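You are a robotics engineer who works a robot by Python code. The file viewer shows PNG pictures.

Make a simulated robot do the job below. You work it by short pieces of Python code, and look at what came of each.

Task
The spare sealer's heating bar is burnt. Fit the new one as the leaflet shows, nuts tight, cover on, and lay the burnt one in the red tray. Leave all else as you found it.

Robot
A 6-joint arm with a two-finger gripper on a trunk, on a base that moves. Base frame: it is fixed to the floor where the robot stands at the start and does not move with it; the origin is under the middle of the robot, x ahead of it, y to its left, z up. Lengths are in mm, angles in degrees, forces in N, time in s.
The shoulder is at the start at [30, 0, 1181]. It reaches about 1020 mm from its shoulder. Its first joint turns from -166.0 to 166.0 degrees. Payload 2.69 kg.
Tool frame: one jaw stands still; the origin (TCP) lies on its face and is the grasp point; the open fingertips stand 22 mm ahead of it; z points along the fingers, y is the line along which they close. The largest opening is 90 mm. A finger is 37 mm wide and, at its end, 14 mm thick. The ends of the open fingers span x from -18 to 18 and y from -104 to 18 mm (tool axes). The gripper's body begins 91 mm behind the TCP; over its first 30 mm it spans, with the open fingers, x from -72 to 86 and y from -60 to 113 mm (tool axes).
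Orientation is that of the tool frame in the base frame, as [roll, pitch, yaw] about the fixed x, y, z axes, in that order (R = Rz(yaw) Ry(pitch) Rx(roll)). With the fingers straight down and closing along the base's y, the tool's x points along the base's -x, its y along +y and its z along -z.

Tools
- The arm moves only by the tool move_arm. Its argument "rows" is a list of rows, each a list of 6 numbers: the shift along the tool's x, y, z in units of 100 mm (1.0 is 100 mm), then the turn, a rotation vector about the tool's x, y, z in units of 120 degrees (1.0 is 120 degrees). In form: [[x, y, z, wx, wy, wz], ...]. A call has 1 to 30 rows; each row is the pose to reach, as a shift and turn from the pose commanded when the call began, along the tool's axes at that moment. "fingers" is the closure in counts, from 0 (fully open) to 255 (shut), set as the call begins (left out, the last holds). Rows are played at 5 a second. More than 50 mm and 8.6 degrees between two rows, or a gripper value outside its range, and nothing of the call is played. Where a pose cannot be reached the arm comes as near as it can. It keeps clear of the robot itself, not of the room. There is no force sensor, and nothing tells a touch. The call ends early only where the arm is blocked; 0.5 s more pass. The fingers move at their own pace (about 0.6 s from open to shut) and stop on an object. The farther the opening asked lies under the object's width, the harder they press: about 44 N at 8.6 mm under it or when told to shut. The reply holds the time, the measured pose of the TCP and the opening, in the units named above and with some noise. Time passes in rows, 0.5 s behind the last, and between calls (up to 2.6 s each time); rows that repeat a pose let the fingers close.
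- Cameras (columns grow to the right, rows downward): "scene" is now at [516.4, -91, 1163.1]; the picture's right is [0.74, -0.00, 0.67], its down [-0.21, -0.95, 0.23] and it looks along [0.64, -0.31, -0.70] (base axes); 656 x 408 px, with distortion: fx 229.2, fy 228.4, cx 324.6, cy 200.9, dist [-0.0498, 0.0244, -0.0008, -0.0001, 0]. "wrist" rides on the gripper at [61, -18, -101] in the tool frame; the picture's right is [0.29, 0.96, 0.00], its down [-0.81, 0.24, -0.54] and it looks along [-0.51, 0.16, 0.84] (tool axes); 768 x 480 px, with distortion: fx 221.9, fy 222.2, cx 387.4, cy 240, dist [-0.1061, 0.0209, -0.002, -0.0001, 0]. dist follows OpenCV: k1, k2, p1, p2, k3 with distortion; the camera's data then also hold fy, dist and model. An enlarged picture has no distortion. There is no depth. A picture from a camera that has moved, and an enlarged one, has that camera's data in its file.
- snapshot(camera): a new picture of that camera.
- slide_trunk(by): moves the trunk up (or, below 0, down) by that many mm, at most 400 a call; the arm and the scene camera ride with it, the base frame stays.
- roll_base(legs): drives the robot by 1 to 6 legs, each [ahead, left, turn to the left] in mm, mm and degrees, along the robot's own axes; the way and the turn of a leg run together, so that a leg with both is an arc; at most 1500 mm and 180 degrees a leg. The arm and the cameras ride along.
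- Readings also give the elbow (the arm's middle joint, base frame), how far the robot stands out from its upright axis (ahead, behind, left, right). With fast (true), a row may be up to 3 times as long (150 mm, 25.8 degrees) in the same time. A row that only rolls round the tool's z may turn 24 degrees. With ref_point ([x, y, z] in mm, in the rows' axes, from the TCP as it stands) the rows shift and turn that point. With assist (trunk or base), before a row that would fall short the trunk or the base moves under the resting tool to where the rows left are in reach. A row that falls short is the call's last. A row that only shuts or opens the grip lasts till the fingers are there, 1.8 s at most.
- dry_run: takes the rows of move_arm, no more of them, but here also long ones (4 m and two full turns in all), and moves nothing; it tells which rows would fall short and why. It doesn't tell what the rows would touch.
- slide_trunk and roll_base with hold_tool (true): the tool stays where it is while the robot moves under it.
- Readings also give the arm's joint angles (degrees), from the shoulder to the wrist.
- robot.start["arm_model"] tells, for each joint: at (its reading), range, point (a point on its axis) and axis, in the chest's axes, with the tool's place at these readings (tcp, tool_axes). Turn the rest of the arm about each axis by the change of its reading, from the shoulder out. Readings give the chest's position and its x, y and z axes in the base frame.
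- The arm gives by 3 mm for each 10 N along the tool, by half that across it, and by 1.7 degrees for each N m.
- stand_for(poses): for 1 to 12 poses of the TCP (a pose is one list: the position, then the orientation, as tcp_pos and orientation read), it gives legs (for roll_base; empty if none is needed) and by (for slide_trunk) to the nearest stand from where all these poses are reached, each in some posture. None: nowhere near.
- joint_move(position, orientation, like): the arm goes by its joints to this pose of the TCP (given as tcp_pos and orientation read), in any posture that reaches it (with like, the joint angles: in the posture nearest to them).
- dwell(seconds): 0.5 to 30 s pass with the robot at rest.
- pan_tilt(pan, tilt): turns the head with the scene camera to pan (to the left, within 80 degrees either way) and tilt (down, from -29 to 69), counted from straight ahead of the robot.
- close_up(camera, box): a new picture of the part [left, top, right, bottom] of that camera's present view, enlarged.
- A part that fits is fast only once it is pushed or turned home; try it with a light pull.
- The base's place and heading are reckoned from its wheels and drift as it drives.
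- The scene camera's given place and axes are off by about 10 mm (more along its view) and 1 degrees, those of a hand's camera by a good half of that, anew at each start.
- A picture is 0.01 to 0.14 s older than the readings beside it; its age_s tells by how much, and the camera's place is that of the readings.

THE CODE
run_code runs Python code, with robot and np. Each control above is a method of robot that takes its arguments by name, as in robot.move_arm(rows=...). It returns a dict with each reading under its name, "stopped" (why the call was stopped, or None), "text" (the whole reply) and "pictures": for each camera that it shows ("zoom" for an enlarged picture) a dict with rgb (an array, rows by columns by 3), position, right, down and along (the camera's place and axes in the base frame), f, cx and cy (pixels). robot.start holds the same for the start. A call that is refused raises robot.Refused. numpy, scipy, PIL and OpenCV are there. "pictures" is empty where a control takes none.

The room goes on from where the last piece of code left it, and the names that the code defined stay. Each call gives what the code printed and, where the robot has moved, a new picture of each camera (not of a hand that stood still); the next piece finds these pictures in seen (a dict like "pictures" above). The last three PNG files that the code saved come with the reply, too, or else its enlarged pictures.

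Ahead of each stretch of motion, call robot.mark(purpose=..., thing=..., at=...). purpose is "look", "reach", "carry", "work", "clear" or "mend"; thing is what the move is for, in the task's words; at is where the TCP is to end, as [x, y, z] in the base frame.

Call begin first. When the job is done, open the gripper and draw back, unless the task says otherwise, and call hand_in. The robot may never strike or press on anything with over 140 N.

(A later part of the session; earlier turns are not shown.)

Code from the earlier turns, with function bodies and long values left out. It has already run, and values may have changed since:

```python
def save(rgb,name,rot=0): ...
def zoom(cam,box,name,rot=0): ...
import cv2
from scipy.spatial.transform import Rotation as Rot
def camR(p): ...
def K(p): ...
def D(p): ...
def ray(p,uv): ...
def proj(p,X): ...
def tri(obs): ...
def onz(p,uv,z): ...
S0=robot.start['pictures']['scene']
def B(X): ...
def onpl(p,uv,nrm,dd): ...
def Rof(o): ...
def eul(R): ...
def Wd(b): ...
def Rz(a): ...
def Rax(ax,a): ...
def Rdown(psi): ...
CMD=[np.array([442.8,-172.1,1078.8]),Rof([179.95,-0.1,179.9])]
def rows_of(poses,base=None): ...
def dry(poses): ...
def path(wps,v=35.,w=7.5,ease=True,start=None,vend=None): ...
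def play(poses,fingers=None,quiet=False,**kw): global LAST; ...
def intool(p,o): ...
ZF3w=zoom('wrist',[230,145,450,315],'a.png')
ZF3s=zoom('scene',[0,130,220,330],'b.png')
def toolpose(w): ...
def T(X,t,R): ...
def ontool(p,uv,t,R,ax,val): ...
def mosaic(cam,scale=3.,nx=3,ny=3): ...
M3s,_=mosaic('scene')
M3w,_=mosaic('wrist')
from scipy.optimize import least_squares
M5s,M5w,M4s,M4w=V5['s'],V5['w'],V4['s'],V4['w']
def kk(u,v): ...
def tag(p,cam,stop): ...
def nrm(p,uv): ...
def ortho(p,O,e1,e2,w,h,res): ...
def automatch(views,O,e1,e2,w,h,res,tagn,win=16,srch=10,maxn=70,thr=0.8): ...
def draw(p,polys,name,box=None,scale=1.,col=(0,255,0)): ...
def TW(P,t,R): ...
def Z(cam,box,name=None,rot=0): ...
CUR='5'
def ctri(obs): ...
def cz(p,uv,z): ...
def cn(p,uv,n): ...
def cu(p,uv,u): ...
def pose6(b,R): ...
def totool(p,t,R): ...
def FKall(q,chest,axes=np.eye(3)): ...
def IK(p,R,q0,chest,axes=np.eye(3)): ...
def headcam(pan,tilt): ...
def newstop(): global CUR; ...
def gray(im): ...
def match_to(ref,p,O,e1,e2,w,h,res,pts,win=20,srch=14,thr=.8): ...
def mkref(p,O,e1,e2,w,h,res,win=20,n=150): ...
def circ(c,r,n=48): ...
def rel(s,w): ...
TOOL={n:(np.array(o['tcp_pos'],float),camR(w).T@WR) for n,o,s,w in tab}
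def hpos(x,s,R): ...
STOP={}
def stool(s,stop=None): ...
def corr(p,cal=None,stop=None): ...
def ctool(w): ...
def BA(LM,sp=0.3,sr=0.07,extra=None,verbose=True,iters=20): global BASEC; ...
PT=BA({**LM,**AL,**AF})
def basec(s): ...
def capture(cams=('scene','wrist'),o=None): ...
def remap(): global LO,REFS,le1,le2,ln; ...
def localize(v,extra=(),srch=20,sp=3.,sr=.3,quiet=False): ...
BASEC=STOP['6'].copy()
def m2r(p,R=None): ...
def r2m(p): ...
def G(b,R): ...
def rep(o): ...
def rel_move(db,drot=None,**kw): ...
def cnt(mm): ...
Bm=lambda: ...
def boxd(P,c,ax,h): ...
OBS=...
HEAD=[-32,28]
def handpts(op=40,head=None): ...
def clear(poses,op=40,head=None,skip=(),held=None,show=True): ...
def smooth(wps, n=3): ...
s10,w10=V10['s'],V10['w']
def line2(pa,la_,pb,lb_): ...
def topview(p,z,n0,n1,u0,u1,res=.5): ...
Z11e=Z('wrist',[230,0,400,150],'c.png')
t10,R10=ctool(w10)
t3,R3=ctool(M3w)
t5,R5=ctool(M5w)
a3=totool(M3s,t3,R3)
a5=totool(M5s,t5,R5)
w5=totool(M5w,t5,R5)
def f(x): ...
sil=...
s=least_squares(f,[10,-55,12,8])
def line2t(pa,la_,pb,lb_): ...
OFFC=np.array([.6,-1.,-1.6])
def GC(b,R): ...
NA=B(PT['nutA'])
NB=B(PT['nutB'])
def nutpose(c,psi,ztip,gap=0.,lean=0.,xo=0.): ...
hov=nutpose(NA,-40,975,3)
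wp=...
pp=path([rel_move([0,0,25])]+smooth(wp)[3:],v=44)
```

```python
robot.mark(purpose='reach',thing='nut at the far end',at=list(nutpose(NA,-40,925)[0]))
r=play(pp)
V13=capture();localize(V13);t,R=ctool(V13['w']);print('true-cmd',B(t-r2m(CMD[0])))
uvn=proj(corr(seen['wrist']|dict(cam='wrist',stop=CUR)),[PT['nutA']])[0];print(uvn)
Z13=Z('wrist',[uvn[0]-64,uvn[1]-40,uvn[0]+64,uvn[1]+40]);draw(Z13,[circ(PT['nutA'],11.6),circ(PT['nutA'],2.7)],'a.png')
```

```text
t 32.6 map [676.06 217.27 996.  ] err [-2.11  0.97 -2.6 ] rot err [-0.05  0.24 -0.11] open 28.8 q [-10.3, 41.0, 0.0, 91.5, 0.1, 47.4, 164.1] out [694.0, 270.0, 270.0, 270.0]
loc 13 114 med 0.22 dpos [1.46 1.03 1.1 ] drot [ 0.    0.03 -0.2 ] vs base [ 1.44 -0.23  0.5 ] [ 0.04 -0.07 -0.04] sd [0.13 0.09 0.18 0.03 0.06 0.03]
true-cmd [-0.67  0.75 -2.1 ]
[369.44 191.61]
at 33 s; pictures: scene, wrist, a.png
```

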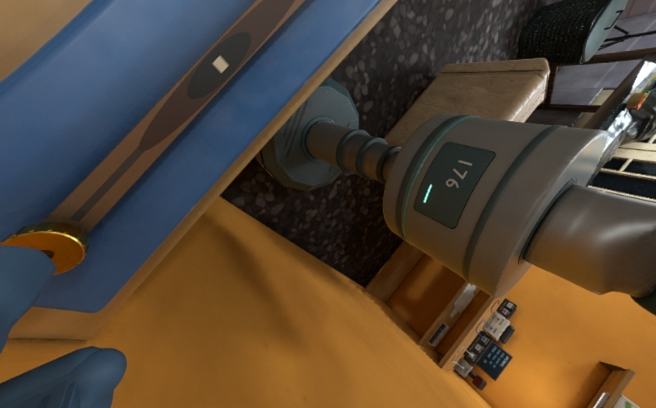

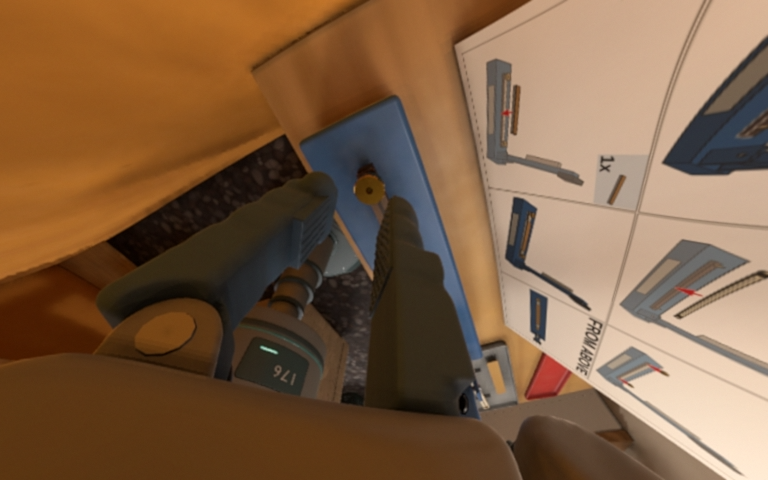

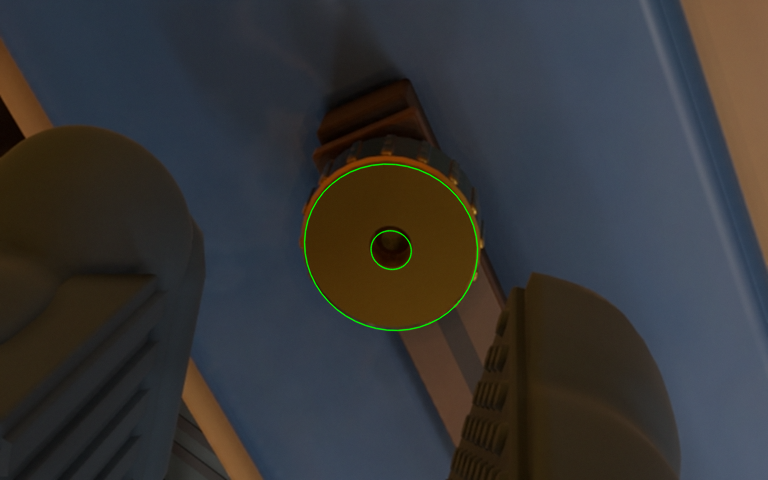

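```python
w13=V13['w'];Zw=Z('wrist',[220,0,420,125],'a.png')
for hd in ([-32,28],[-30,52],[-15,62],[0,69],[-20,69]):
    print(hd,end=' ');clear([nutpose(NA,p,925) for p in range(-40,291,15)],30,head=hd,skip=('body','bench'))
W13=seen['wrist']|dict(cam='wrist',stop=CUR)
print('wall',[cz(W13,uv,854) for uv in [(252,69),(300,39),(365,2)]],'floor',[cz(W13,uv,0) for uv in [(283,135),(107,240)]])
S13=seen['scene']|dict(cam='scene',stop=CUR)
print('floor',[cz(S13,uv,0) for uv in [(220,197),(360,287)]])
print('sealer end',[cz(W13,uv,909.3) for uv in [(301,146),(397,97)]])
```

```text
[-32, 28] {'wall': (-17, 'head', 10)} q [ -13.   44.    0.   90.    0.   40. -166.    0.] [-10.  47.   0.  95.   0.  43. 164.   0.]
[-30, 52] {'wall': (-1, 'neck', 9)} q [ -13.   44.    0.   90.    0.   40. -166.    0.] [-10.  47.   0.  95.   0.  43. 164.   0.]
[-15, 62] {'wall': (-1, 'neck', 9)} q [ -13.   44.    0.   90.    0.   40. -166.    0.] [-10.  47.   0.  95.   0.  43. 164.   0.]
[0, 69] {'wall': (-1, 'neck', 9)} q [ -13.   44.    0.   90.    0.   40. -166.    0.] [-10.  47.   0.  95.   0.  43. 164.   0.]
[-20, 69] {'wall': (-1, 'neck', 9)} q [ -13.   44.    0.   90.    0.   40. -166.    0.] [-10.  47.   0.  95.   0.  43. 164.   0.]
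wall [array([596.78, 358.14, 854.  ]), array([651.97, 357.19, 854.  ]), array([716.49, 356.  , 854.  ])] floor [array([190.56, 361.97,   0.  ]), array([-1392.58,   375.13,     0.  ])]
floor [array([236.79, 366.46,   0.  ]), array([-1330.79,   395.25,     0.  ])]
sealer end [array([624.92, 276.23, 909.3 ]), array([712.27, 277.14, 909.3 ])]
at 33 s; pictures: a.png
```

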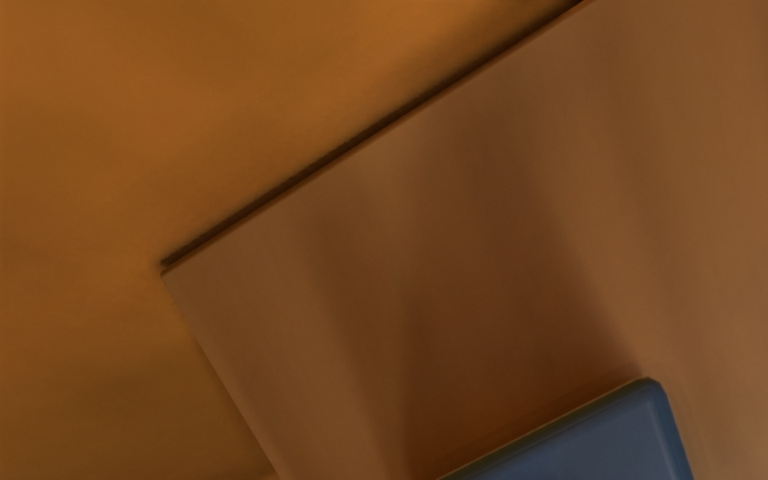

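```python
_hp=handpts
def handpts(op=40,head=None):
    P,r_,nm=_hp(op,head); r_=r_.copy(); r_[nm.index('neck')]=15; return P,r_,nm
OBS['wall']=([700,456,1000],np.eye(3),[1500,100,1000])
robot.mark(purpose='reach',thing='nut at the far end',at=list(nutpose(NA,-40,925)[0]))
LAST=robot.pan_tilt(pan=-15,tilt=68);HEAD[:]=LAST['head pan, tilt'];print(HEAD,LAST['stands out'],LAST['stopped'])
OFFC=np.array([-.67,.75,-2.1])
NA=np.array([667.2,225.2,936.9])
r=play(path([nutpose(NA,-40,927,3)],v=18),fingers=cnt(36))
def wzoom(X,hw=64,name=None):
    w=robot.snapshot(camera='wrist')['pictures']['wrist']|dict(cam='wrist',stop=CUR)
    u=proj(corr(w),[X])[0];return Z('wrist',[max(0,u[0]-hw),max(0,u[1]-hw*.625),u[0]+hw,u[1]+hw*.625],name)
V14=capture(('wrist',));localize(V14);t,R=ctool(V14['w']);print('true',B(t),'true-cmd',B(t-r2m(CMD[0])),'nut in tool',T(Wd(NA),t,R))
Z14=wzoom(Wd(NA));draw(Z14,[circ(Wd(NA),11.6),circ(Wd(NA),2.7)],'a.png')
```

```text
[-19.9, 56.4] [694.0, 270.0, 270.0, 270.0] None
t 35.2 map [680.73 215.2  950.89] err [ 1.37  0.4  -0.2 ] rot err [-0.13  0.3  -0.11] open 36.3 q [-9.9, 45.5, 0.0, 91.4, 0.0, 43.1, 163.7] out [697.0, 270.0, 270.0, 270.0]
loc 14 93 med 0.22 dpos [ 0.92  0.76 -0.47] drot [-0.1   0.17 -0.12] vs base [ 0.98 -0.45 -1.07] [-0.06  0.07  0.05] sd [0.11 0.08 0.2  0.03 0.08 0.03]
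true [681.7  214.75 949.83] true-cmd [ 2.35 -0.06 -1.27] nut in tool [ -1.31 -17.81  12.96]
at 35 s; pictures: scene, wrist, a.png
```

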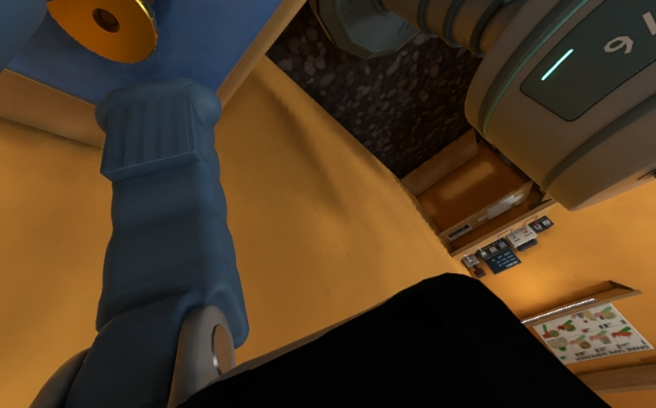

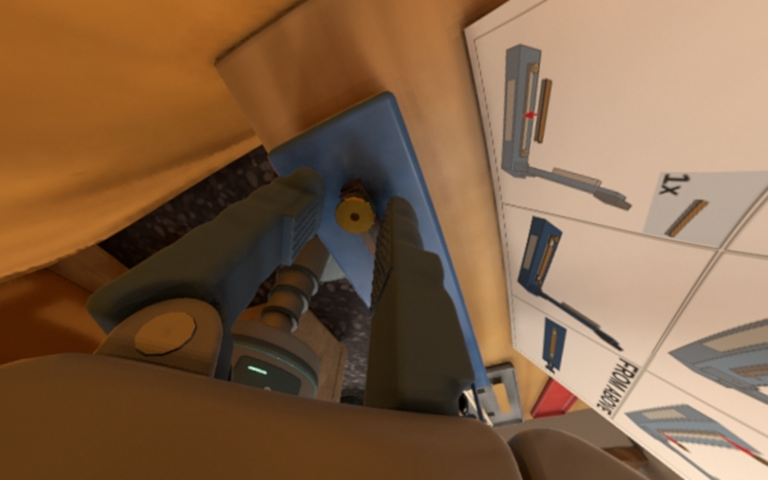

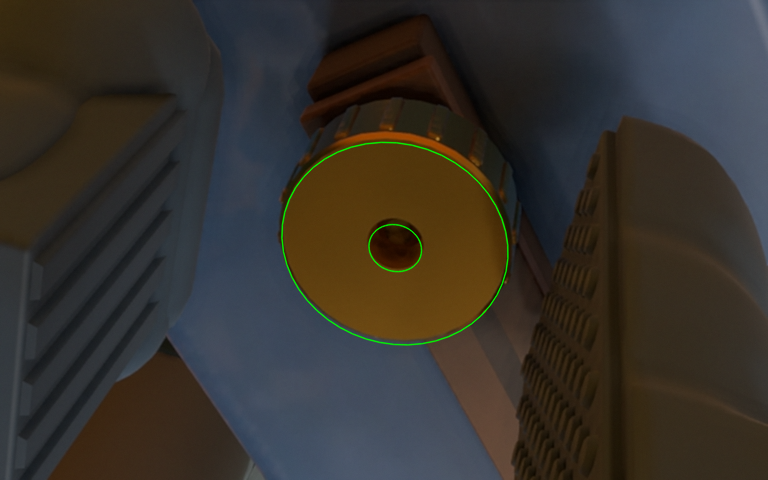

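```python
print(r['head pan, tilt'],r['text'][-400:])
from scipy.ndimage import map_coordinates
def edgefit(p,curves,x0,rng=(10,4,3),prior=None,show=None,q=None,minstep=3):
    """curves(x)-> list of Nx3 polylines (frame of q); fits x to the strongest colour edges"""
    q=q or corr(p);im=cv2.GaussianBlur(np.asarray(p['rgb']).astype(np.float32),(0,0),1.0);im=np.sqrt(np.maximum(im,0))*12
    x=np.array(x0,float);H,W=im.shape[:2]
    for R_ in rng:
        tg=[];ns=[];ok=[]
        for C in curves(x):
            u=proj(q,C);tn=np.gradient(u,axis=0);tn/=np.linalg.norm(tn,axis=1)[:,None];nn=np.c_[-tn[:,1],tn[:,0]]
            s=np.arange(-R_-1,R_+1.01,.25);P=u[:,None]+s[None,:,None]*nn[:,None]
            v=np.stack([map_coordinates(im[...,c],[P[...,1],P[...,0]],order=1,mode='nearest') for c in range(3)],-1)
            g=np.linalg.norm(v[:,8:]-v[:,:-8],axis=2);ss=s[4:-4];j=(g*np.exp(-.5*(ss/(1.5*R_))**2)).argmax(1)
            tg.append(u+ss[j][:,None]*nn);ns.append(nn);ok.append((g.max(1)>minstep)&(u[:,0]>3)&(u[:,0]<W-4)&(u[:,1]>3)&(u[:,1]<H-4))
        tg=np.concatenate(tg);ns=np.concatenate(ns);ok=np.concatenate(ok)
        f=lambda x:np.r_[((proj(q,np.concatenate(curves(x)))-tg)*ns).sum(1)[ok],(x-x0)/prior if prior is not None else []]
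        s_=least_squares(f,x,loss='cauchy',f_scale=.8);x=s_.x
    if show:
        o=np.ascontiguousarray(np.asarray(p['rgb']).astype(np.uint8)).copy()
        for C in curves(x):
            for a in proj(q,C): cv2.circle(o,tuple(np.round(a*16).astype(int)),14,(0,255,0),-1,cv2.LINE_AA,4)
        save(o,show)
    return x,float(np.median(np.abs(s_.fun[:ok.sum()]))),int(ok.sum())
x,e,n=edgefit(Z14,lambda x:[circ([x[0],x[1],936.9],x[2],40),circ([x[0],x[1],936.9],x[3],80)],[*Wd(NA)[:2],2.7,11.6],show='a.png');print(B([x[0],x[1],0]),x[2:],e,n)
x,e,n=edgefit(Z13,lambda x:[circ([x[0],x[1],936.9],x[2],40),circ([x[0],x[1],936.9],x[3],80)],[*Wd(NA)[:2],2.7,11.6],show='b.png');print(B([x[0],x[1],0]),x[2:],e,n)
```

```text
[-19.9, 56.4]  0.0, 91.4, 0.0, 43.1, 163.7]
elbow: [425.6, -132.2, 1440.8]
joints allow a turn about the tool's z of: [0.0, -330.0]
trunk travel left (down, up): [-250.0, 290.0]
robot x, y, heading: [80.2, -183.7, -0.3]
stands out: [697.0, 270.0, 270.0, 270.0]
chest position: [86.3, -184.3, 1181.9]
chest axes: [[1.0, -0.0061, -0.0037], [0.0061, 1.0, -0.0006], [0.0037, 0.0006, 1.0]]
head pan, tilt: [-19.9, 56.4]
[667.42 225.63   0.  ] [ 2.83 11.52] 0.267910021137818 122
[667.61 225.62   0.  ] [ 2.79 11.96] 0.5639181197363049 122
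at 35 s; pictures: a.png, b.png
```

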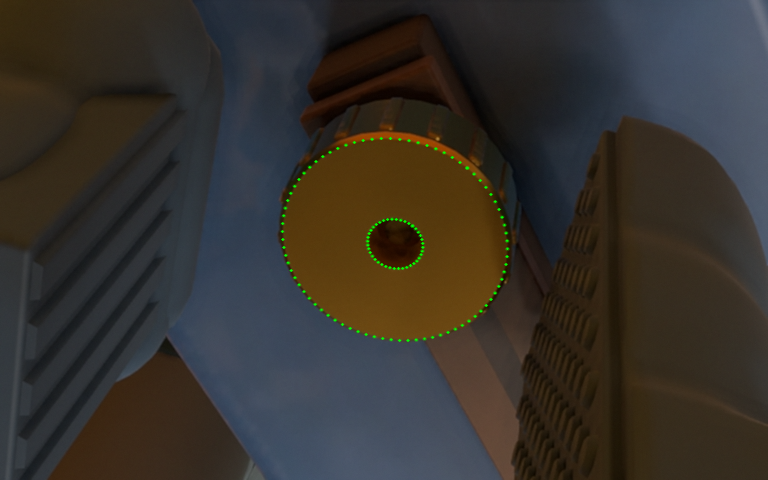

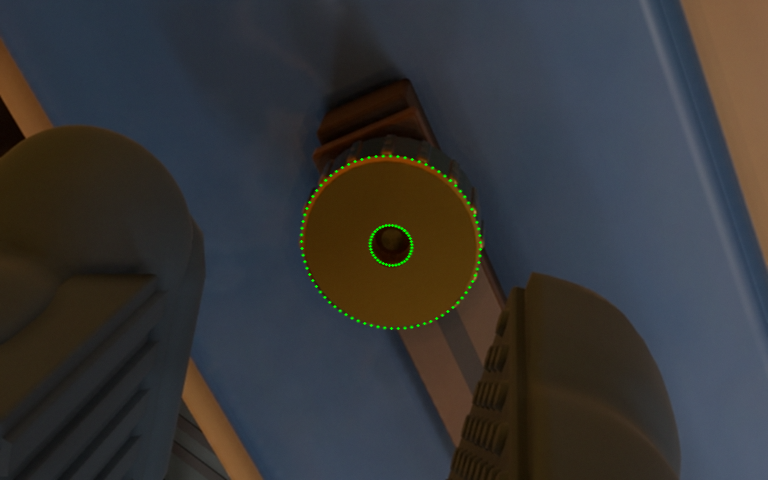

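```python
def nutfit(X0,name=None,z=None):
    p=wzoom(X0);z=X0[2] if z is None else z
    # coarse: the dark hole
    q=corr(p);u0=proj(q,[X0])[0];g=cv2.GaussianBlur(np.asarray(p['rgb']).astype(np.float32)[...,:2].sum(2),(0,0),1.5)
    best=None;a=np.linspace(0,2*np.pi,24,endpoint=False)
    for dx in np.arange(-5,5.1,.4):
        for dy in np.arange(-5,5.1,.4):
            c=np.array([X0[0]+dx,X0[1]+dy,z]);u=proj(q,np.r_[circ(c,2.2,16),circ(c,3.5,16)])
            v=np.log(map_coordinates(g,[u[:,1],u[:,0]],order=1,mode='nearest')+20);sc=np.median(v[17:]-v[:17])+.5*np.mean(v[17:]-v[:17])
            if best is None or sc>best[0]: best=(sc,c)
    x,e,n=edgefit(p,lambda x:[circ([x[0],x[1],z],x[2],48)],[*best[1][:2],2.8],rng=(5,3),show=name)
    return np.array([x[0],x[1],z]),x[2],e,p
def look(c,name='a.png',loc=True):
    global OFFC
    v=capture(('wrist',))
    s=v['name']; STOP[s][:3]=r2m(CMD[0])+Wd(OFFC)-TOOL[s][0]
    if loc: localize(v,quiet=True)
    t,R=ctool(v['w']);X,rh,e,p=nutfit(Wd(c),name)
    print('true',B(t),'true-cmd',B(t-r2m(CMD[0])),'rot',B(Rot.from_matrix(R@(Rot.from_rotvec(np.radians(BASEC[3:])).as_matrix()@CMD[1]).T).as_rotvec(degrees=True)),'nut',B(X),'in tool',T(X,t,R),'rh',round(rh,2),round(e,2))
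    v['nut']=X;v['z']=p;v['cmd']=(CMD[0].copy(),CMD[1].copy());return v
OFFC=np.array([2.35,-.06,-1.27]);NA=np.array([667.45,225.6,936.9])
r=play([nutpose(NA,-40,926,1.5),nutpose(NA,-40,925.1,.3)])
v=look(NA)
```

```text
t 35.8 map [677.21 216.69 949.2 ] err [ 2.69 -1.05  0.83] rot err [-0.05  0.24 -0.21] open 36.3 q [-10.3, 45.2, 0.0, 92.3, -0.1, 42.4, 164.3] out [692.0, 270.0, 270.0, 270.0]
true [676.4  216.27 948.42] true-cmd [ 1.88 -1.48  0.04] rot [-0.16  0.14 -0.25] nut [667.43 225.63 936.9 ] in tool [  1.39 -12.89  11.51] rh 2.83 0.19
at 36 s; pictures: scene, wrist, a.png
```

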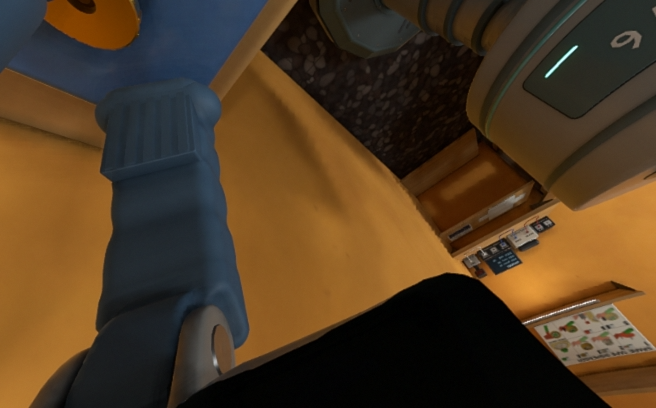

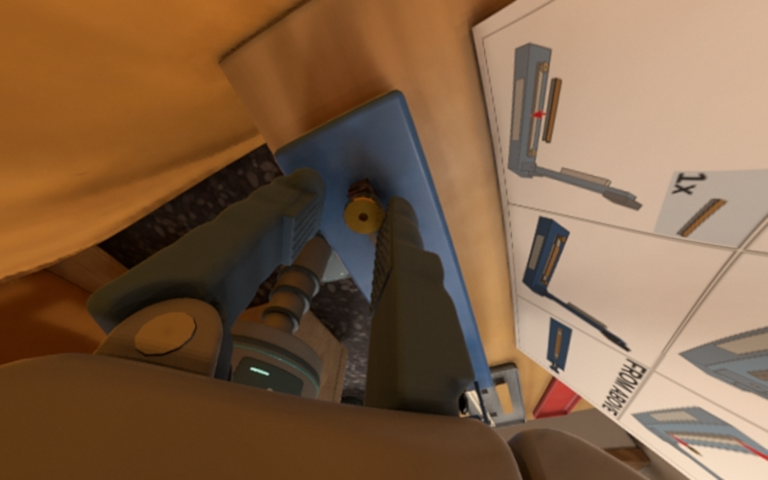

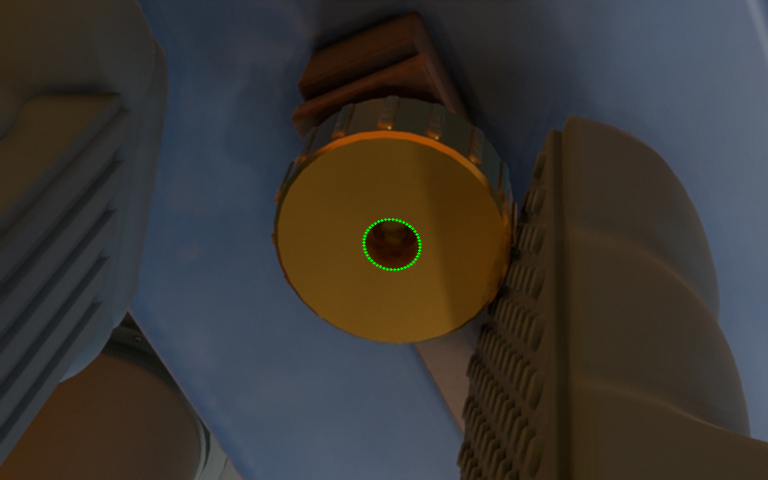

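```python
def turn(ang,ctool_,rise=0.,step=15.,first=(),shift=(0,0,0),base=None):
    """turn the commanded pose about the vertical through tool point ctool_"""
    p0,R0=base or CMD;c=p0+R0@np.array(ctool_,float);sg=np.sign(ang);A=list(np.cumsum(first));a0=A[-1] if A else 0
    rem=abs(ang)-a0;n=int(np.ceil(rem/step+.8));w=np.ones(n);w[-1]=.45
    if not first and n>2: w[0]=.6
    A+=list(a0+np.cumsum(w)/w.sum()*rem)
    return [(c+Rz(sg*a)@(p0-c)+np.array([0,0,rise*a/abs(ang)])+Wd(shift)*a/abs(ang),Rz(sg*a)@R0) for a in A]
robot.mark(purpose='work',thing='nut at the far end',at=list(nutpose(NA,24,925)[0]))
p1=(CMD[0]+CMD[1]@[0,-.8,1.7],CMD[1])
r=play([p1,p1,p1],fingers=cnt(12))
v0=look(NA,'a.png')
```

```text
t 36.5 map [675.77 217.47 951.8 ] err [ 1.86 -0.79  5.13] rot err [ 0.09  0.25 -0.21] open 11.4 q [-10.3, 45.1, 0.0, 92.1, 0.0, 42.6, 164.2] out [692.0, 270.0, 270.0, 270.0]
true [676.44 216.44 950.6 ] true-cmd [ 2.53 -1.83  3.93] rot [-0.08  0.11 -0.25] nut [667.34 225.67 936.9 ] in tool [  1.2  -12.9   13.71] rh 2.88 0.11
at 37 s; pictures: scene, wrist, a.png
```

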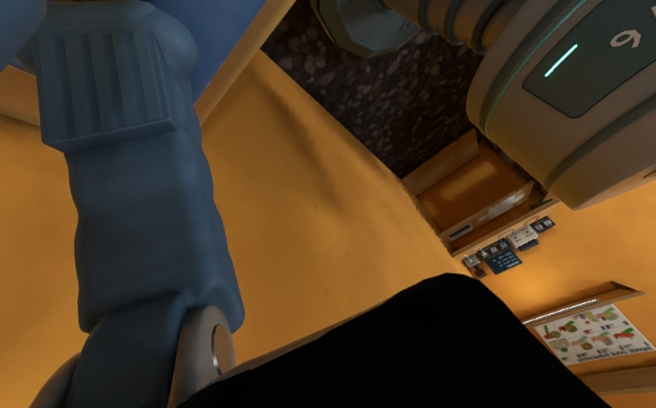

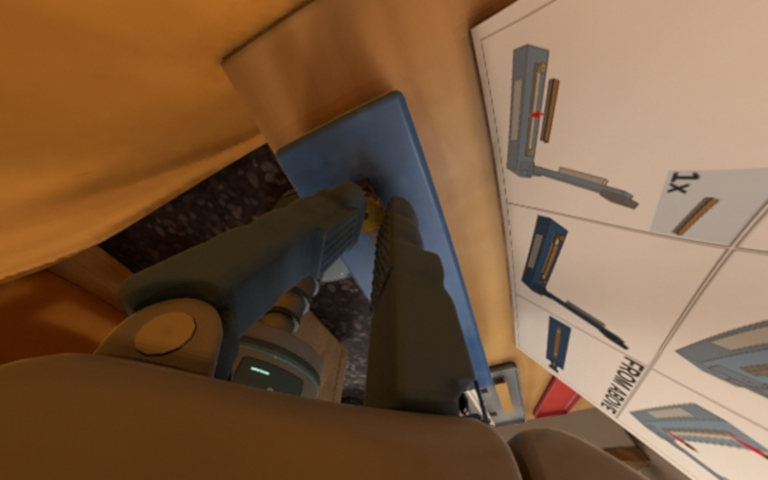

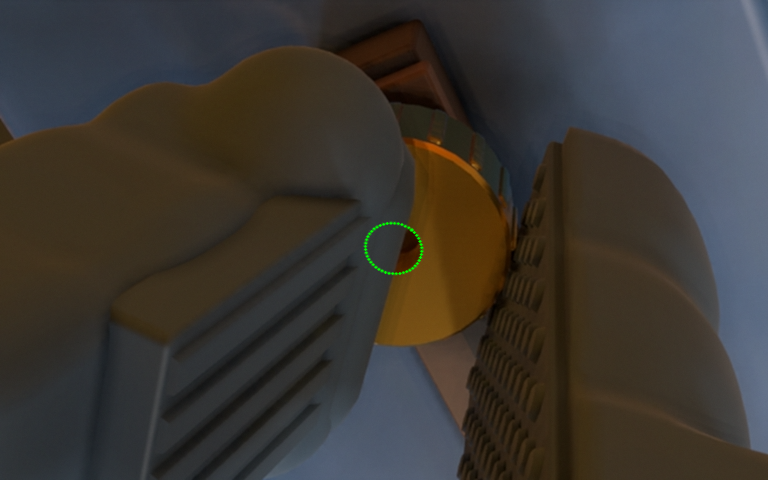

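```python
def Rtilt(psi,beta=0.,alpha=0.):
    # alpha>0 leans the hand toward its -x, beta>0 toward its -y
    return Rdown(psi)@Rot.from_euler('y',alpha,degrees=True).as_matrix()@Rot.from_euler('x',-beta,degrees=True).as_matrix()
def npose(c,psi,dz=3.4,gap=0.,beta=13.,alpha=0.,xo=0.):
    """c: centre of the nut's top (bench frame); dz: the moving jaw's bulge lies this far under the nut's top"""
    R=Rtilt(psi,beta,alpha);Rb=Bm()@R;c=np.array(c,float);y=Rb[:,1];x=Rb[:,0]
    e=c-[0,0,.5];A=np.array([y,x,[0,0,1.]])
    b=[e@y+12.15*np.sqrt(1-y[2]**2)+gap,(c-[0,0,dz])@x-xo,c[2]-dz-(Rb@[xo,-33,7.5])[2]]
    return GC(np.linalg.solve(A,b),R)
OFFC=np.array([1.5,-1.,-.8])
p=npose(NA,-35);print(B(p[0]+p[1]@[0,0,22]),B(p[1][:,2]))
clear([npose(NA,a) for a in range(-35,286,15)],30,skip=('body','bench'))
robot.mark(purpose='mend',thing='nut at the far end',at=list(p[0]))
p1=rel_move([0,0,5])
r=play([p1,p1],fingers=cnt(36),quiet=True)
r=play(path([npose(NA,-35,0,3),npose(NA,-35,3.4,1.5)],v=5,w=7))
v=look(NA)
t,R=ctool(v['w']);print('tip',B(t+R@[0,0,22]),'bulb',B(t+R@[0,-33,7.5]))
```

```text
[677.8  217.15 927.  ] [ 0.19 -0.13 -0.97]
{'wall': (22, 'cam', 0)} q [ -16.   42.    0.   82.  -21.   23. -141.    0.] [ -7.  51.   0. 102.  21.  60. 180.   0.]
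t 38.1 map [676.35 219.6  953.1 ] err [ 1.43 -0.71  4.07] rot err [ 3.05  4.41 -1.51] open 36.2 q [-13.4, 44.2, 0.0, 94.2, -11.6, 39.8, 172.5] out [686.0, 270.0, 270.0, 270.0]
true [677.13 219.21 951.98] true-cmd [ 2.2  -1.1   2.95] rot [ 3.01  4.39 -1.61] nut [667.45 225.55 936.9 ] in tool [ -0.65 -13.46  13.4 ] rh 2.83 0.16
tip [679.46 217.42 930.18] bulb [651.66 238.1  940.14]
at 38 s; pictures: scene, wrist, a.png
```

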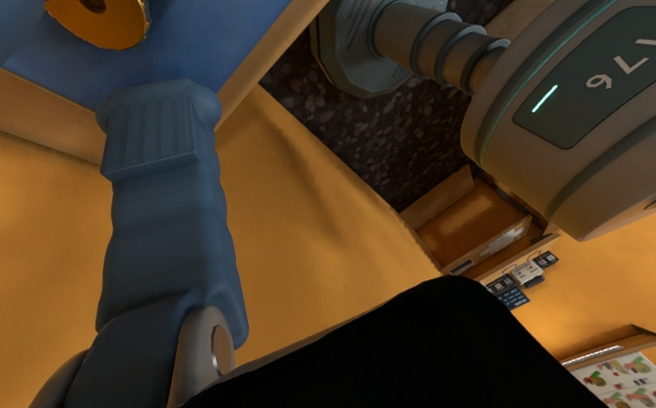

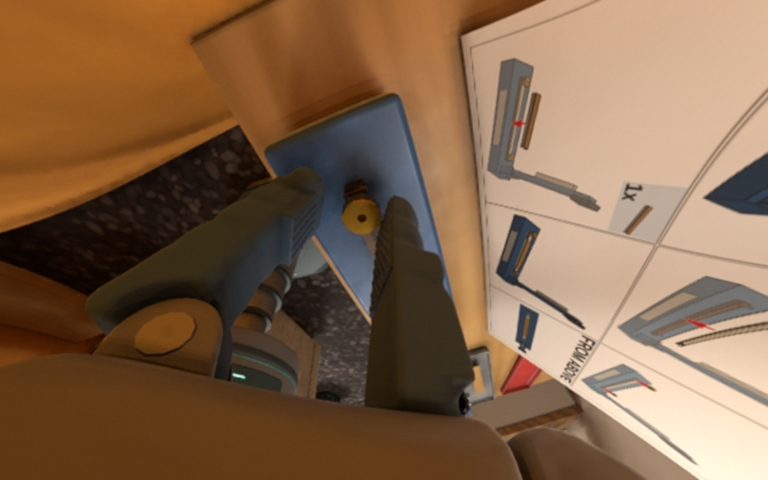

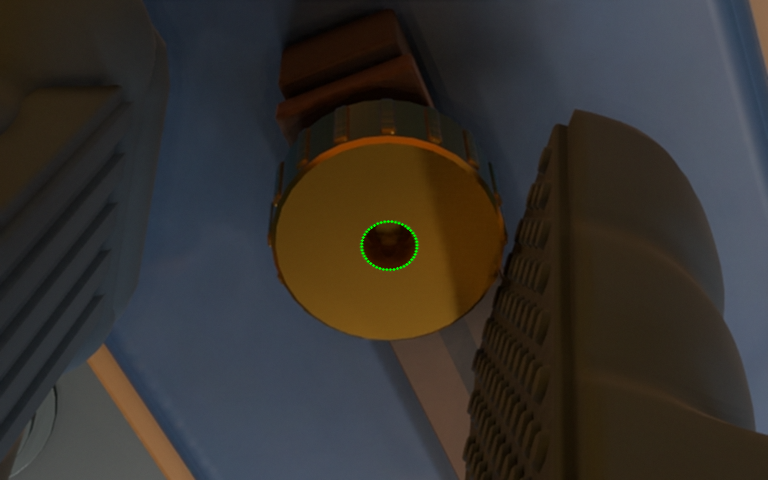

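```python
print(r['text'],r['stopped'])
b,qs=clear([npose(NA,a) for a in range(-25,316,10)],30,skip=('body','bench'));print(np.c_[np.arange(-25,316,10),qs][[0,1,2,-3,-2,-1]])
```

```text
time_s: 38.1
tcp_pos: [706.4, -78.7, 952.5]
orientation: [172.3, 0.0, 29.4]
opening: 36.2
joint angles: [-13.4, 44.2, 0.0, 94.2, -11.6, 39.8, 172.5]
elbow: [416.1, -115.9, 1442.8]
out of reach, approached as far as the arm can: row 3 (row 3: joint 6 at its end (1 is at the shoulder); short by 1.0 mm and 5.0 degrees)
joints allow a turn about the tool's z of: [0.0, -340.0]
trunk travel left (down, up): [-250.0, 290.0]
robot x, y, heading: [80.2, -183.7, -0.3]
stands out: [686.0, 270.0, 270.0, 270.0]
chest position: [86.1, -184.7, 1181.5]
chest axes: [[1.0, -0.0059, -0.0036], [0.0059, 1.0, -0.0006], [0.0036, 0.0006, 1.0]]
head pan, tilt: [-19.9, 56.4] None
{'wall': (23, 'cam', 34)} q [ -16.   42.    0.   82.  -21.   23. -170.    0.] [ -7.  51.   0. 102.  21.  60. 171.   0.]
[[ -25.    -15.32   43.93    0.     96.96  -20.65   34.91  170.65    0.  ]
 [ -15.    -14.92   43.28    0.     98.37  -19.98   31.94  160.11    0.  ]
 [  -5.    -14.41   42.72    0.     99.59  -18.33   29.19  148.55    0.  ]
 [ 295.    -15.62   47.03    0.     90.26  -17.27   47.11 -153.33    0.  ]
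 [ 305.    -15.74   46.23    0.     92.    -18.74   44.17 -161.73    0.  ]
 [ 315.    -15.73   45.43    0.     93.73  -19.87   41.12 -170.44    0.  ]]
at 38 s; pictures: none, as the robot has not moved
```

```python
_play=play
def play(poses,fingers=None,quiet=False,**kw):
    out=_play(poses,fingers,quiet,**kw)
    if 'out of reach' in out['text']:
        print('SHORT',[l for l in out['text'].split('\n') if 'out of reach' in l]);CMD[0]=np.array(out['tcp_pos']);CMD[1]=Rof(out['orientation'])
    return out
t,R=ctool(v['w']);CMD[0],CMD[1]=m2r(t-Wd(OFFC),R)
pp=path([npose(NA,-20,1.5,2.5),npose(NA,-20,3.4,1.5)],v=4,w=7);print(dry(pp))
r=play(pp)
def fing(v,op=24):
    t,R=ctool(v['w']);print('tip',B(t+R@[0,0,22]),'bulb',B(t+R@[0,-33,7.5]),'gap',round(-T(v['nut'],t,R)[1]-12.15*np.sqrt(1-R[2,1]**2)+.5*R[2,1],2))
v=look(NA);fing(v)
```

```text
every row is in reach
t 39.4 map [678.94 222.62 949.89] err [ 2.7  -0.23  0.87] rot err [0.06 0.07 0.19] open 36.2 q [-14.9, 43.1, 0.0, 98.0, -20.2, 33.3, 164.8] out [693.0, 270.0, 270.0, 270.0]
true [678.67 221.95 948.62] true-cmd [ 2.43 -0.9  -0.42] rot [0.06 0.08 0.22] nut [667.65 225.53 936.9 ] in tool [ -0.36 -13.9    8.84] rh 2.83 0.12
tip [683.29 220.3  927.17] bulb [649.98 232.28 933.94] gap 2.17
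at 39 s; pictures: scene, wrist, a.png
```

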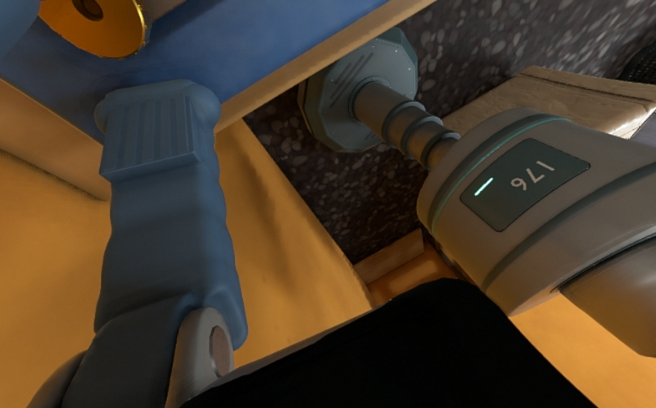

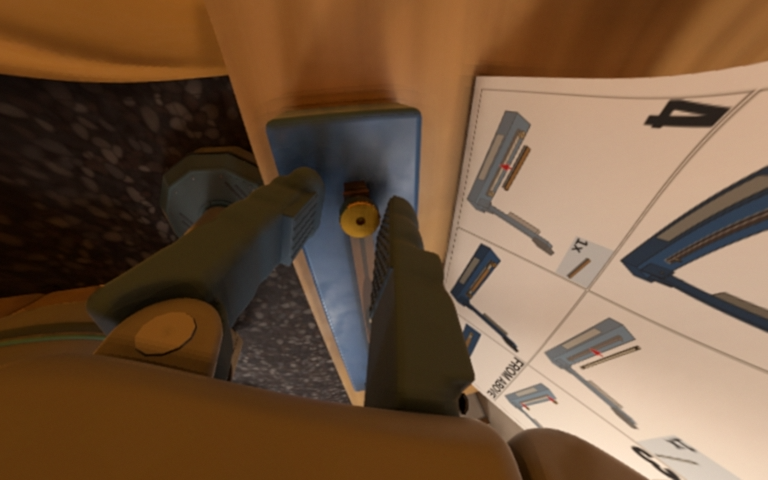

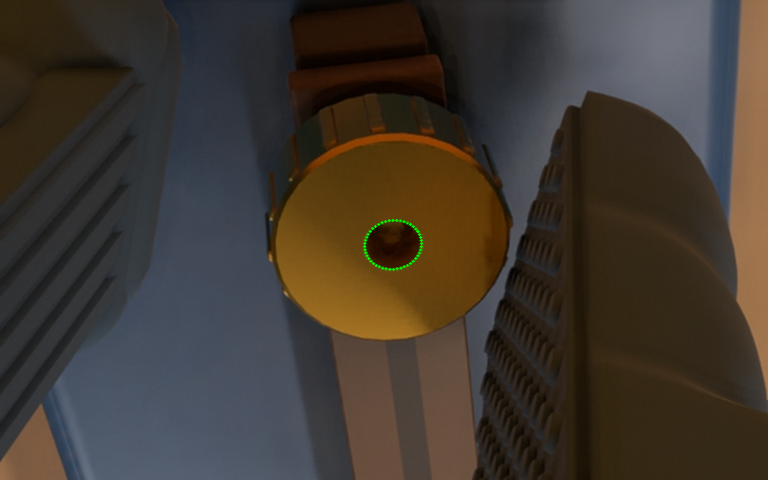

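```python
OFFC=np.array([2.43,-.9,-.42]);NA=np.array([667.55,225.55,936.9])
r=play([npose(NA,-20,4.0,0.1)],quiet=True)
r=play([tuple(CMD)]*2,fingers=cnt(13))
v=look(NA);fing(v)
```

```text
t 40.8 map [676.29 222.42 949.1 ] err [ 2.1  -0.72  1.05] rot err [ 0.02 -0.03  0.09] open 21.2 q [-15.1, 43.0, 0.0, 98.4, -20.6, 33.0, 165.6] out [690.0, 270.0, 270.0, 270.0]
true [676.02 222.2  947.94] true-cmd [ 1.82 -0.95 -0.11] rot [ 0.08 -0.02  0.02] nut [667.67 225.49 936.9 ] in tool [  0.23 -11.22   8.74] rh 2.84 0.11
tip [680.68 220.54 926.5 ] bulb [647.39 232.63 933.21] gap -0.5
at 41 s; pictures: scene, wrist, a.png
```

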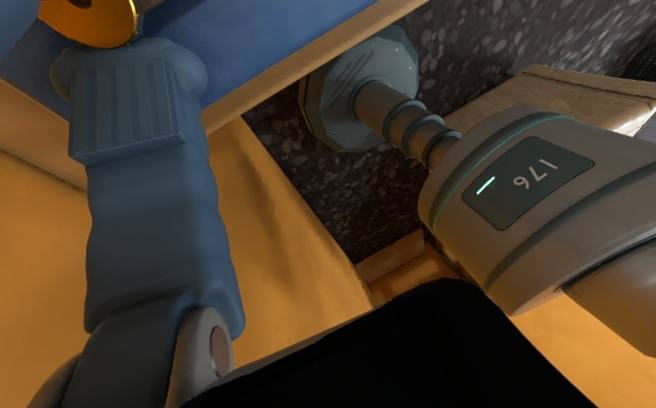

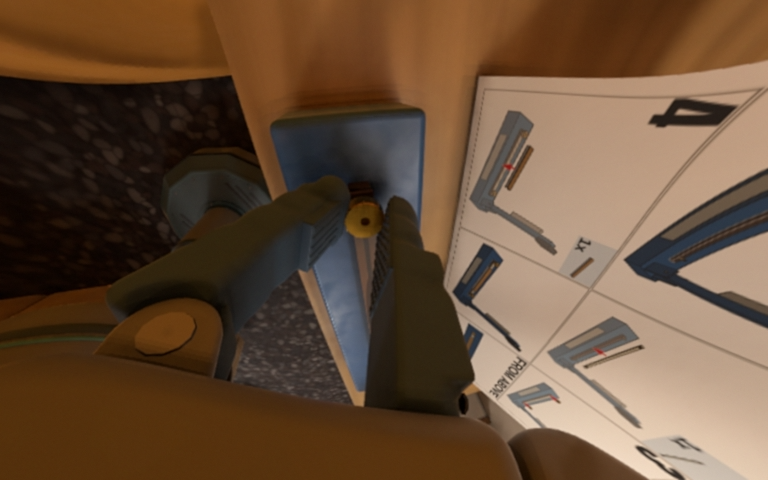

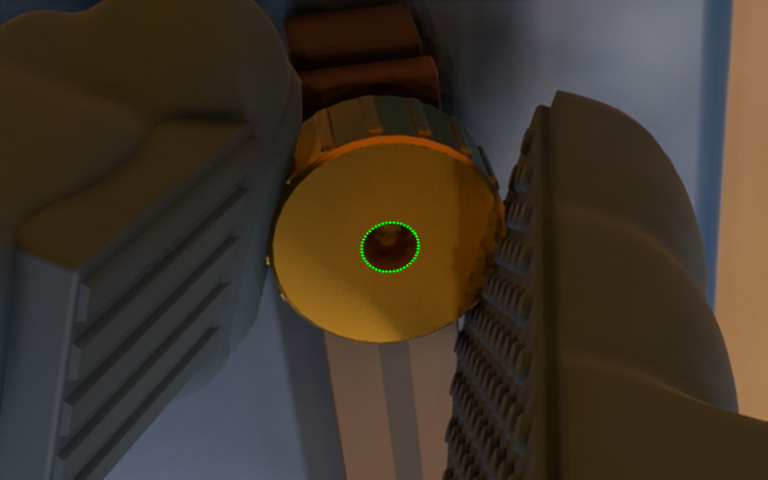

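```python
robot.mark(purpose='work',thing='nut at the far end',at=list(npose(NA,14)[0]))
t,R=ctool(v['w']);CT=T(v['nut'],t,R);vg=v
r=play(turn(34,CT,rise=.15,step=7,first=(2,3,4)))
v=look(NA,'b.png');fing(v)
def sidebyside(ps,name,crop=None): save(np.hstack([np.asarray(p['rgb'])[:, 200:600] for p in ps]),name)
sidebyside([vg['z'],v['z']],'a.png')
```

```text
t 42.9 map [676.25 226.67 948.39] err [ 1.65 -1.69  0.2 ] rot err [ 0.23  0.04 -0.11] open 21.2 q [-13.0, 41.2, 0.0, 102.2, -11.8, 24.5, 123.1] out [695.0, 270.0, 270.0, 270.0]
true [675.69 227.49 948.07] true-cmd [ 1.09 -0.88 -0.13] rot [ 0.15 -0.11 -0.11] nut [667.05 225.61 936.9 ] in tool [  0.22 -11.14   8.87] rh 2.83 0.16
tip [680.53 228.75 926.64] bulb [646.14 220.23 933.27] gap -0.58
at 43 s; pictures: scene, wrist, b.png, a.png
```

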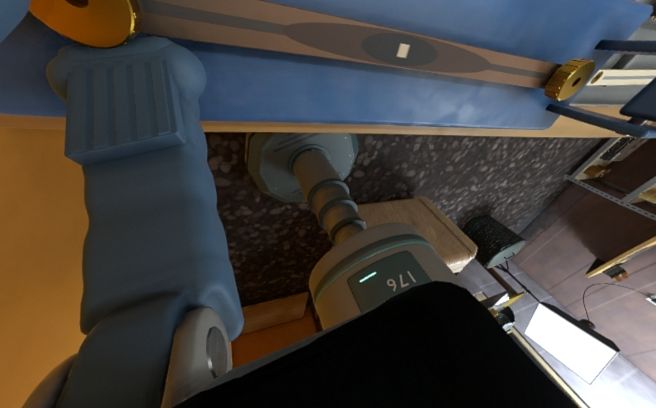

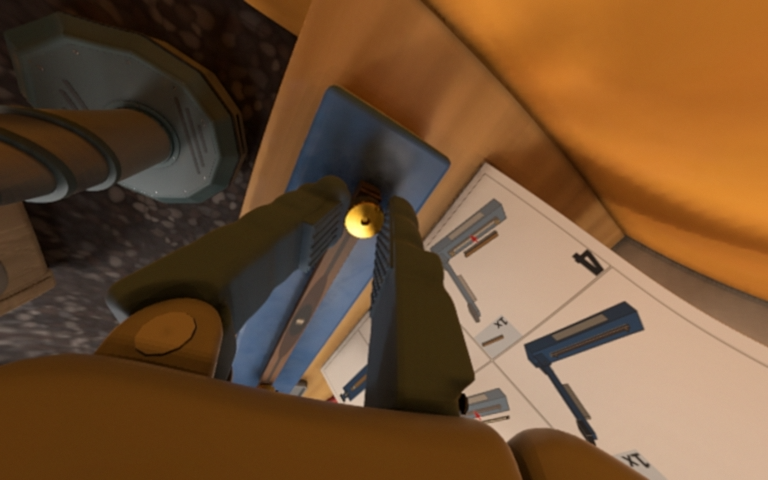

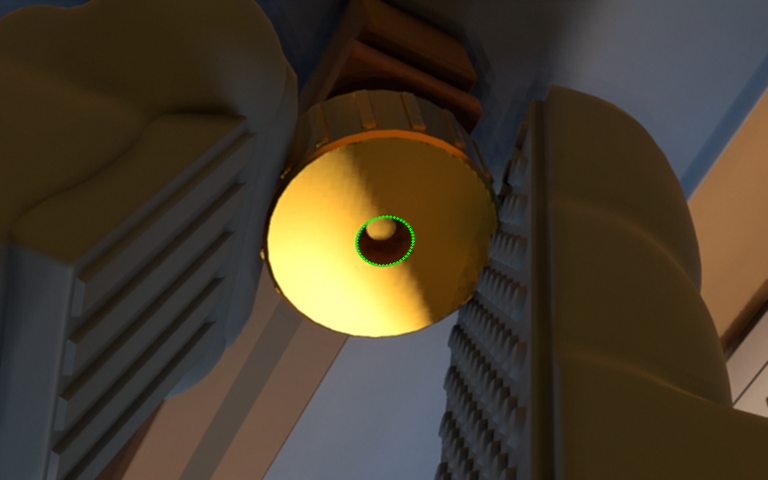

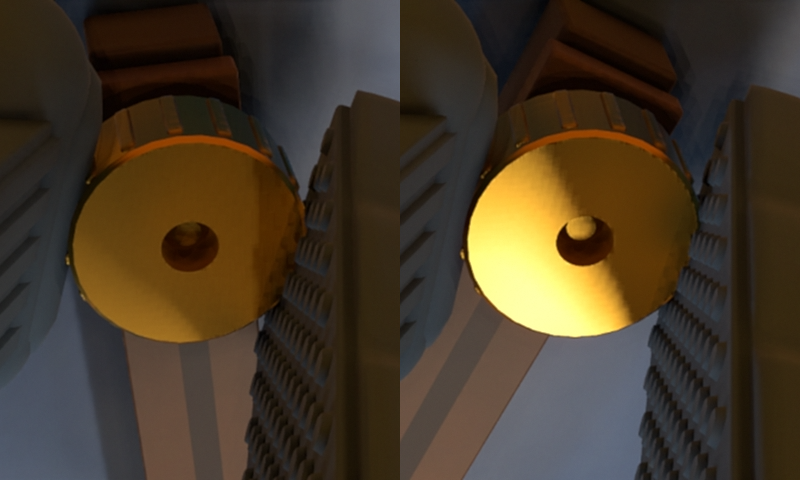

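```python
robot.mark(purpose='work',thing='nut at the far end',at=list(npose(NA,164)[0]))
pp=turn(150,CT,rise=.7,step=8.2,shift=(.3,0,0));clear(pp,22,skip=('body','bench'))
r=play(pp)
v=look(NA+[0,0,.8],'b.png');fing(v)
sidebyside([vg['z'],v['z']],'a.png')
```

```text
{'wall': (41, 'head', 15)} q [-13.  41.   0.  86.  -9.  23. -50.   0.] [ -7.  49.   0. 102.  21.  55. 116.   0.]
t 47.1 map [659.92 229.89 948.82] err [ 2.29  0.76 -0.1 ] rot err [ 0.22 -0.56 -0.11] open 21.2 q [-8.3, 48.4, 0.0, 86.5, 12.0, 53.8, -49.7] out [701.0, 270.0, 270.0, 270.0]
true [658.58 226.92 949.22] true-cmd [ 0.96 -2.21  0.29] rot [ 0.23 -0.38  0.01] nut [667.13 224.62 937.7 ] in tool [ -0.11 -11.2    9.26] rh 2.84 0.2
tip [653.9  228.34 927.77] bulb [687.92 218.57 934.56] gap -0.54
at 47 s; pictures: scene, wrist, b.png, a.png
```

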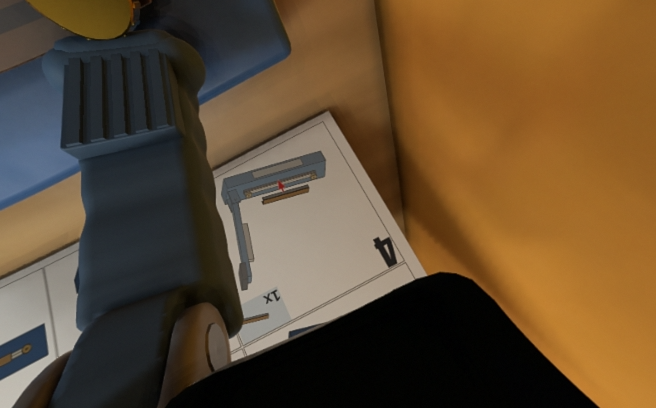

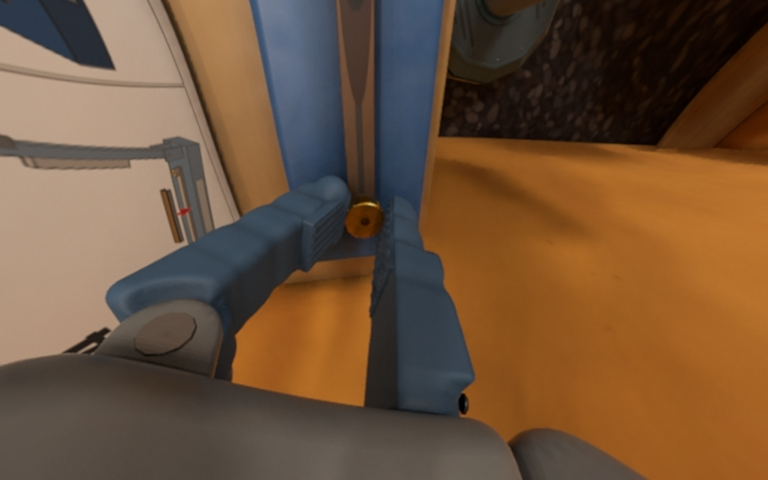

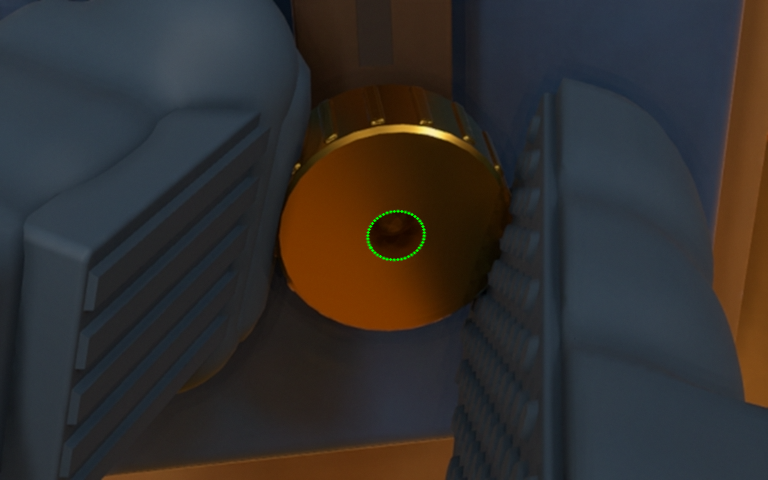

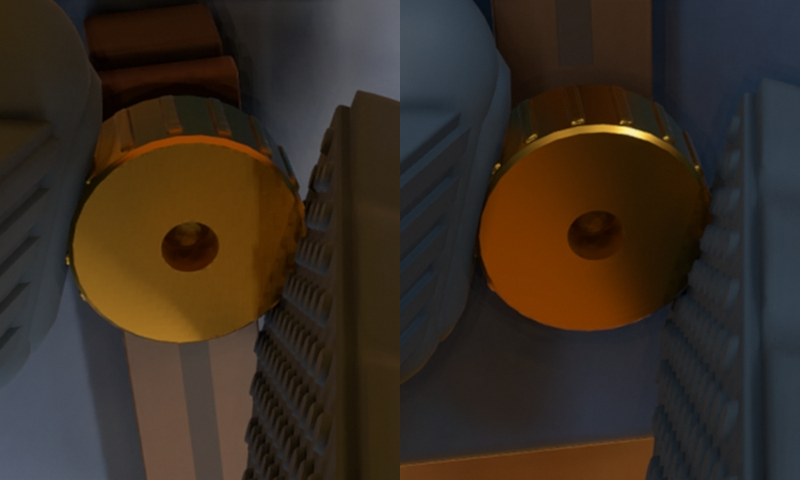

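```python
robot.mark(purpose='work',thing='nut at the far end',at=list(npose(NA,308)[0]))
pp=turn(144,CT,rise=2.0,step=8.2,shift=(0,.6,0));clear(pp,22,skip=('body','bench'));print(dry(pp))
r=play(pp)
v=look(NA+[0,0,2.3],'b.png');fing(v)
sidebyside([vg['z'],v['z']],'a.png')
```

```text
{'wall': (24, 'wrist', 13)} q [ -16.   45.    0.   82.  -19.   43. -164.    0.] [ -9.  51.   0.  93.  11.  60. -53.   0.]
every row is in reach
t 51.1 map [671.05 220.18 950.81] err [-0.44  0.35 -0.1 ] rot err [ 0.43 -0.09 -0.11] open 20.9 q [-15.8, 45.1, 0.0, 93.6, -19.2, 42.7, -164.0] out [692.0, 270.0, 270.0, 270.0]
true [672.76 218.68 949.18] true-cmd [ 1.27 -1.15 -1.73] rot [ 0.31 -0.17 -0.21] nut [667.84 226.53 939.2 ] in tool [  0.87 -11.22   7.67] rh 2.79 0.1
tip [675.86 214.86 927.74] bulb [654.14 242.82 934.5 ] gap -0.51
at 51 s; pictures: scene, wrist, b.png, a.png
```

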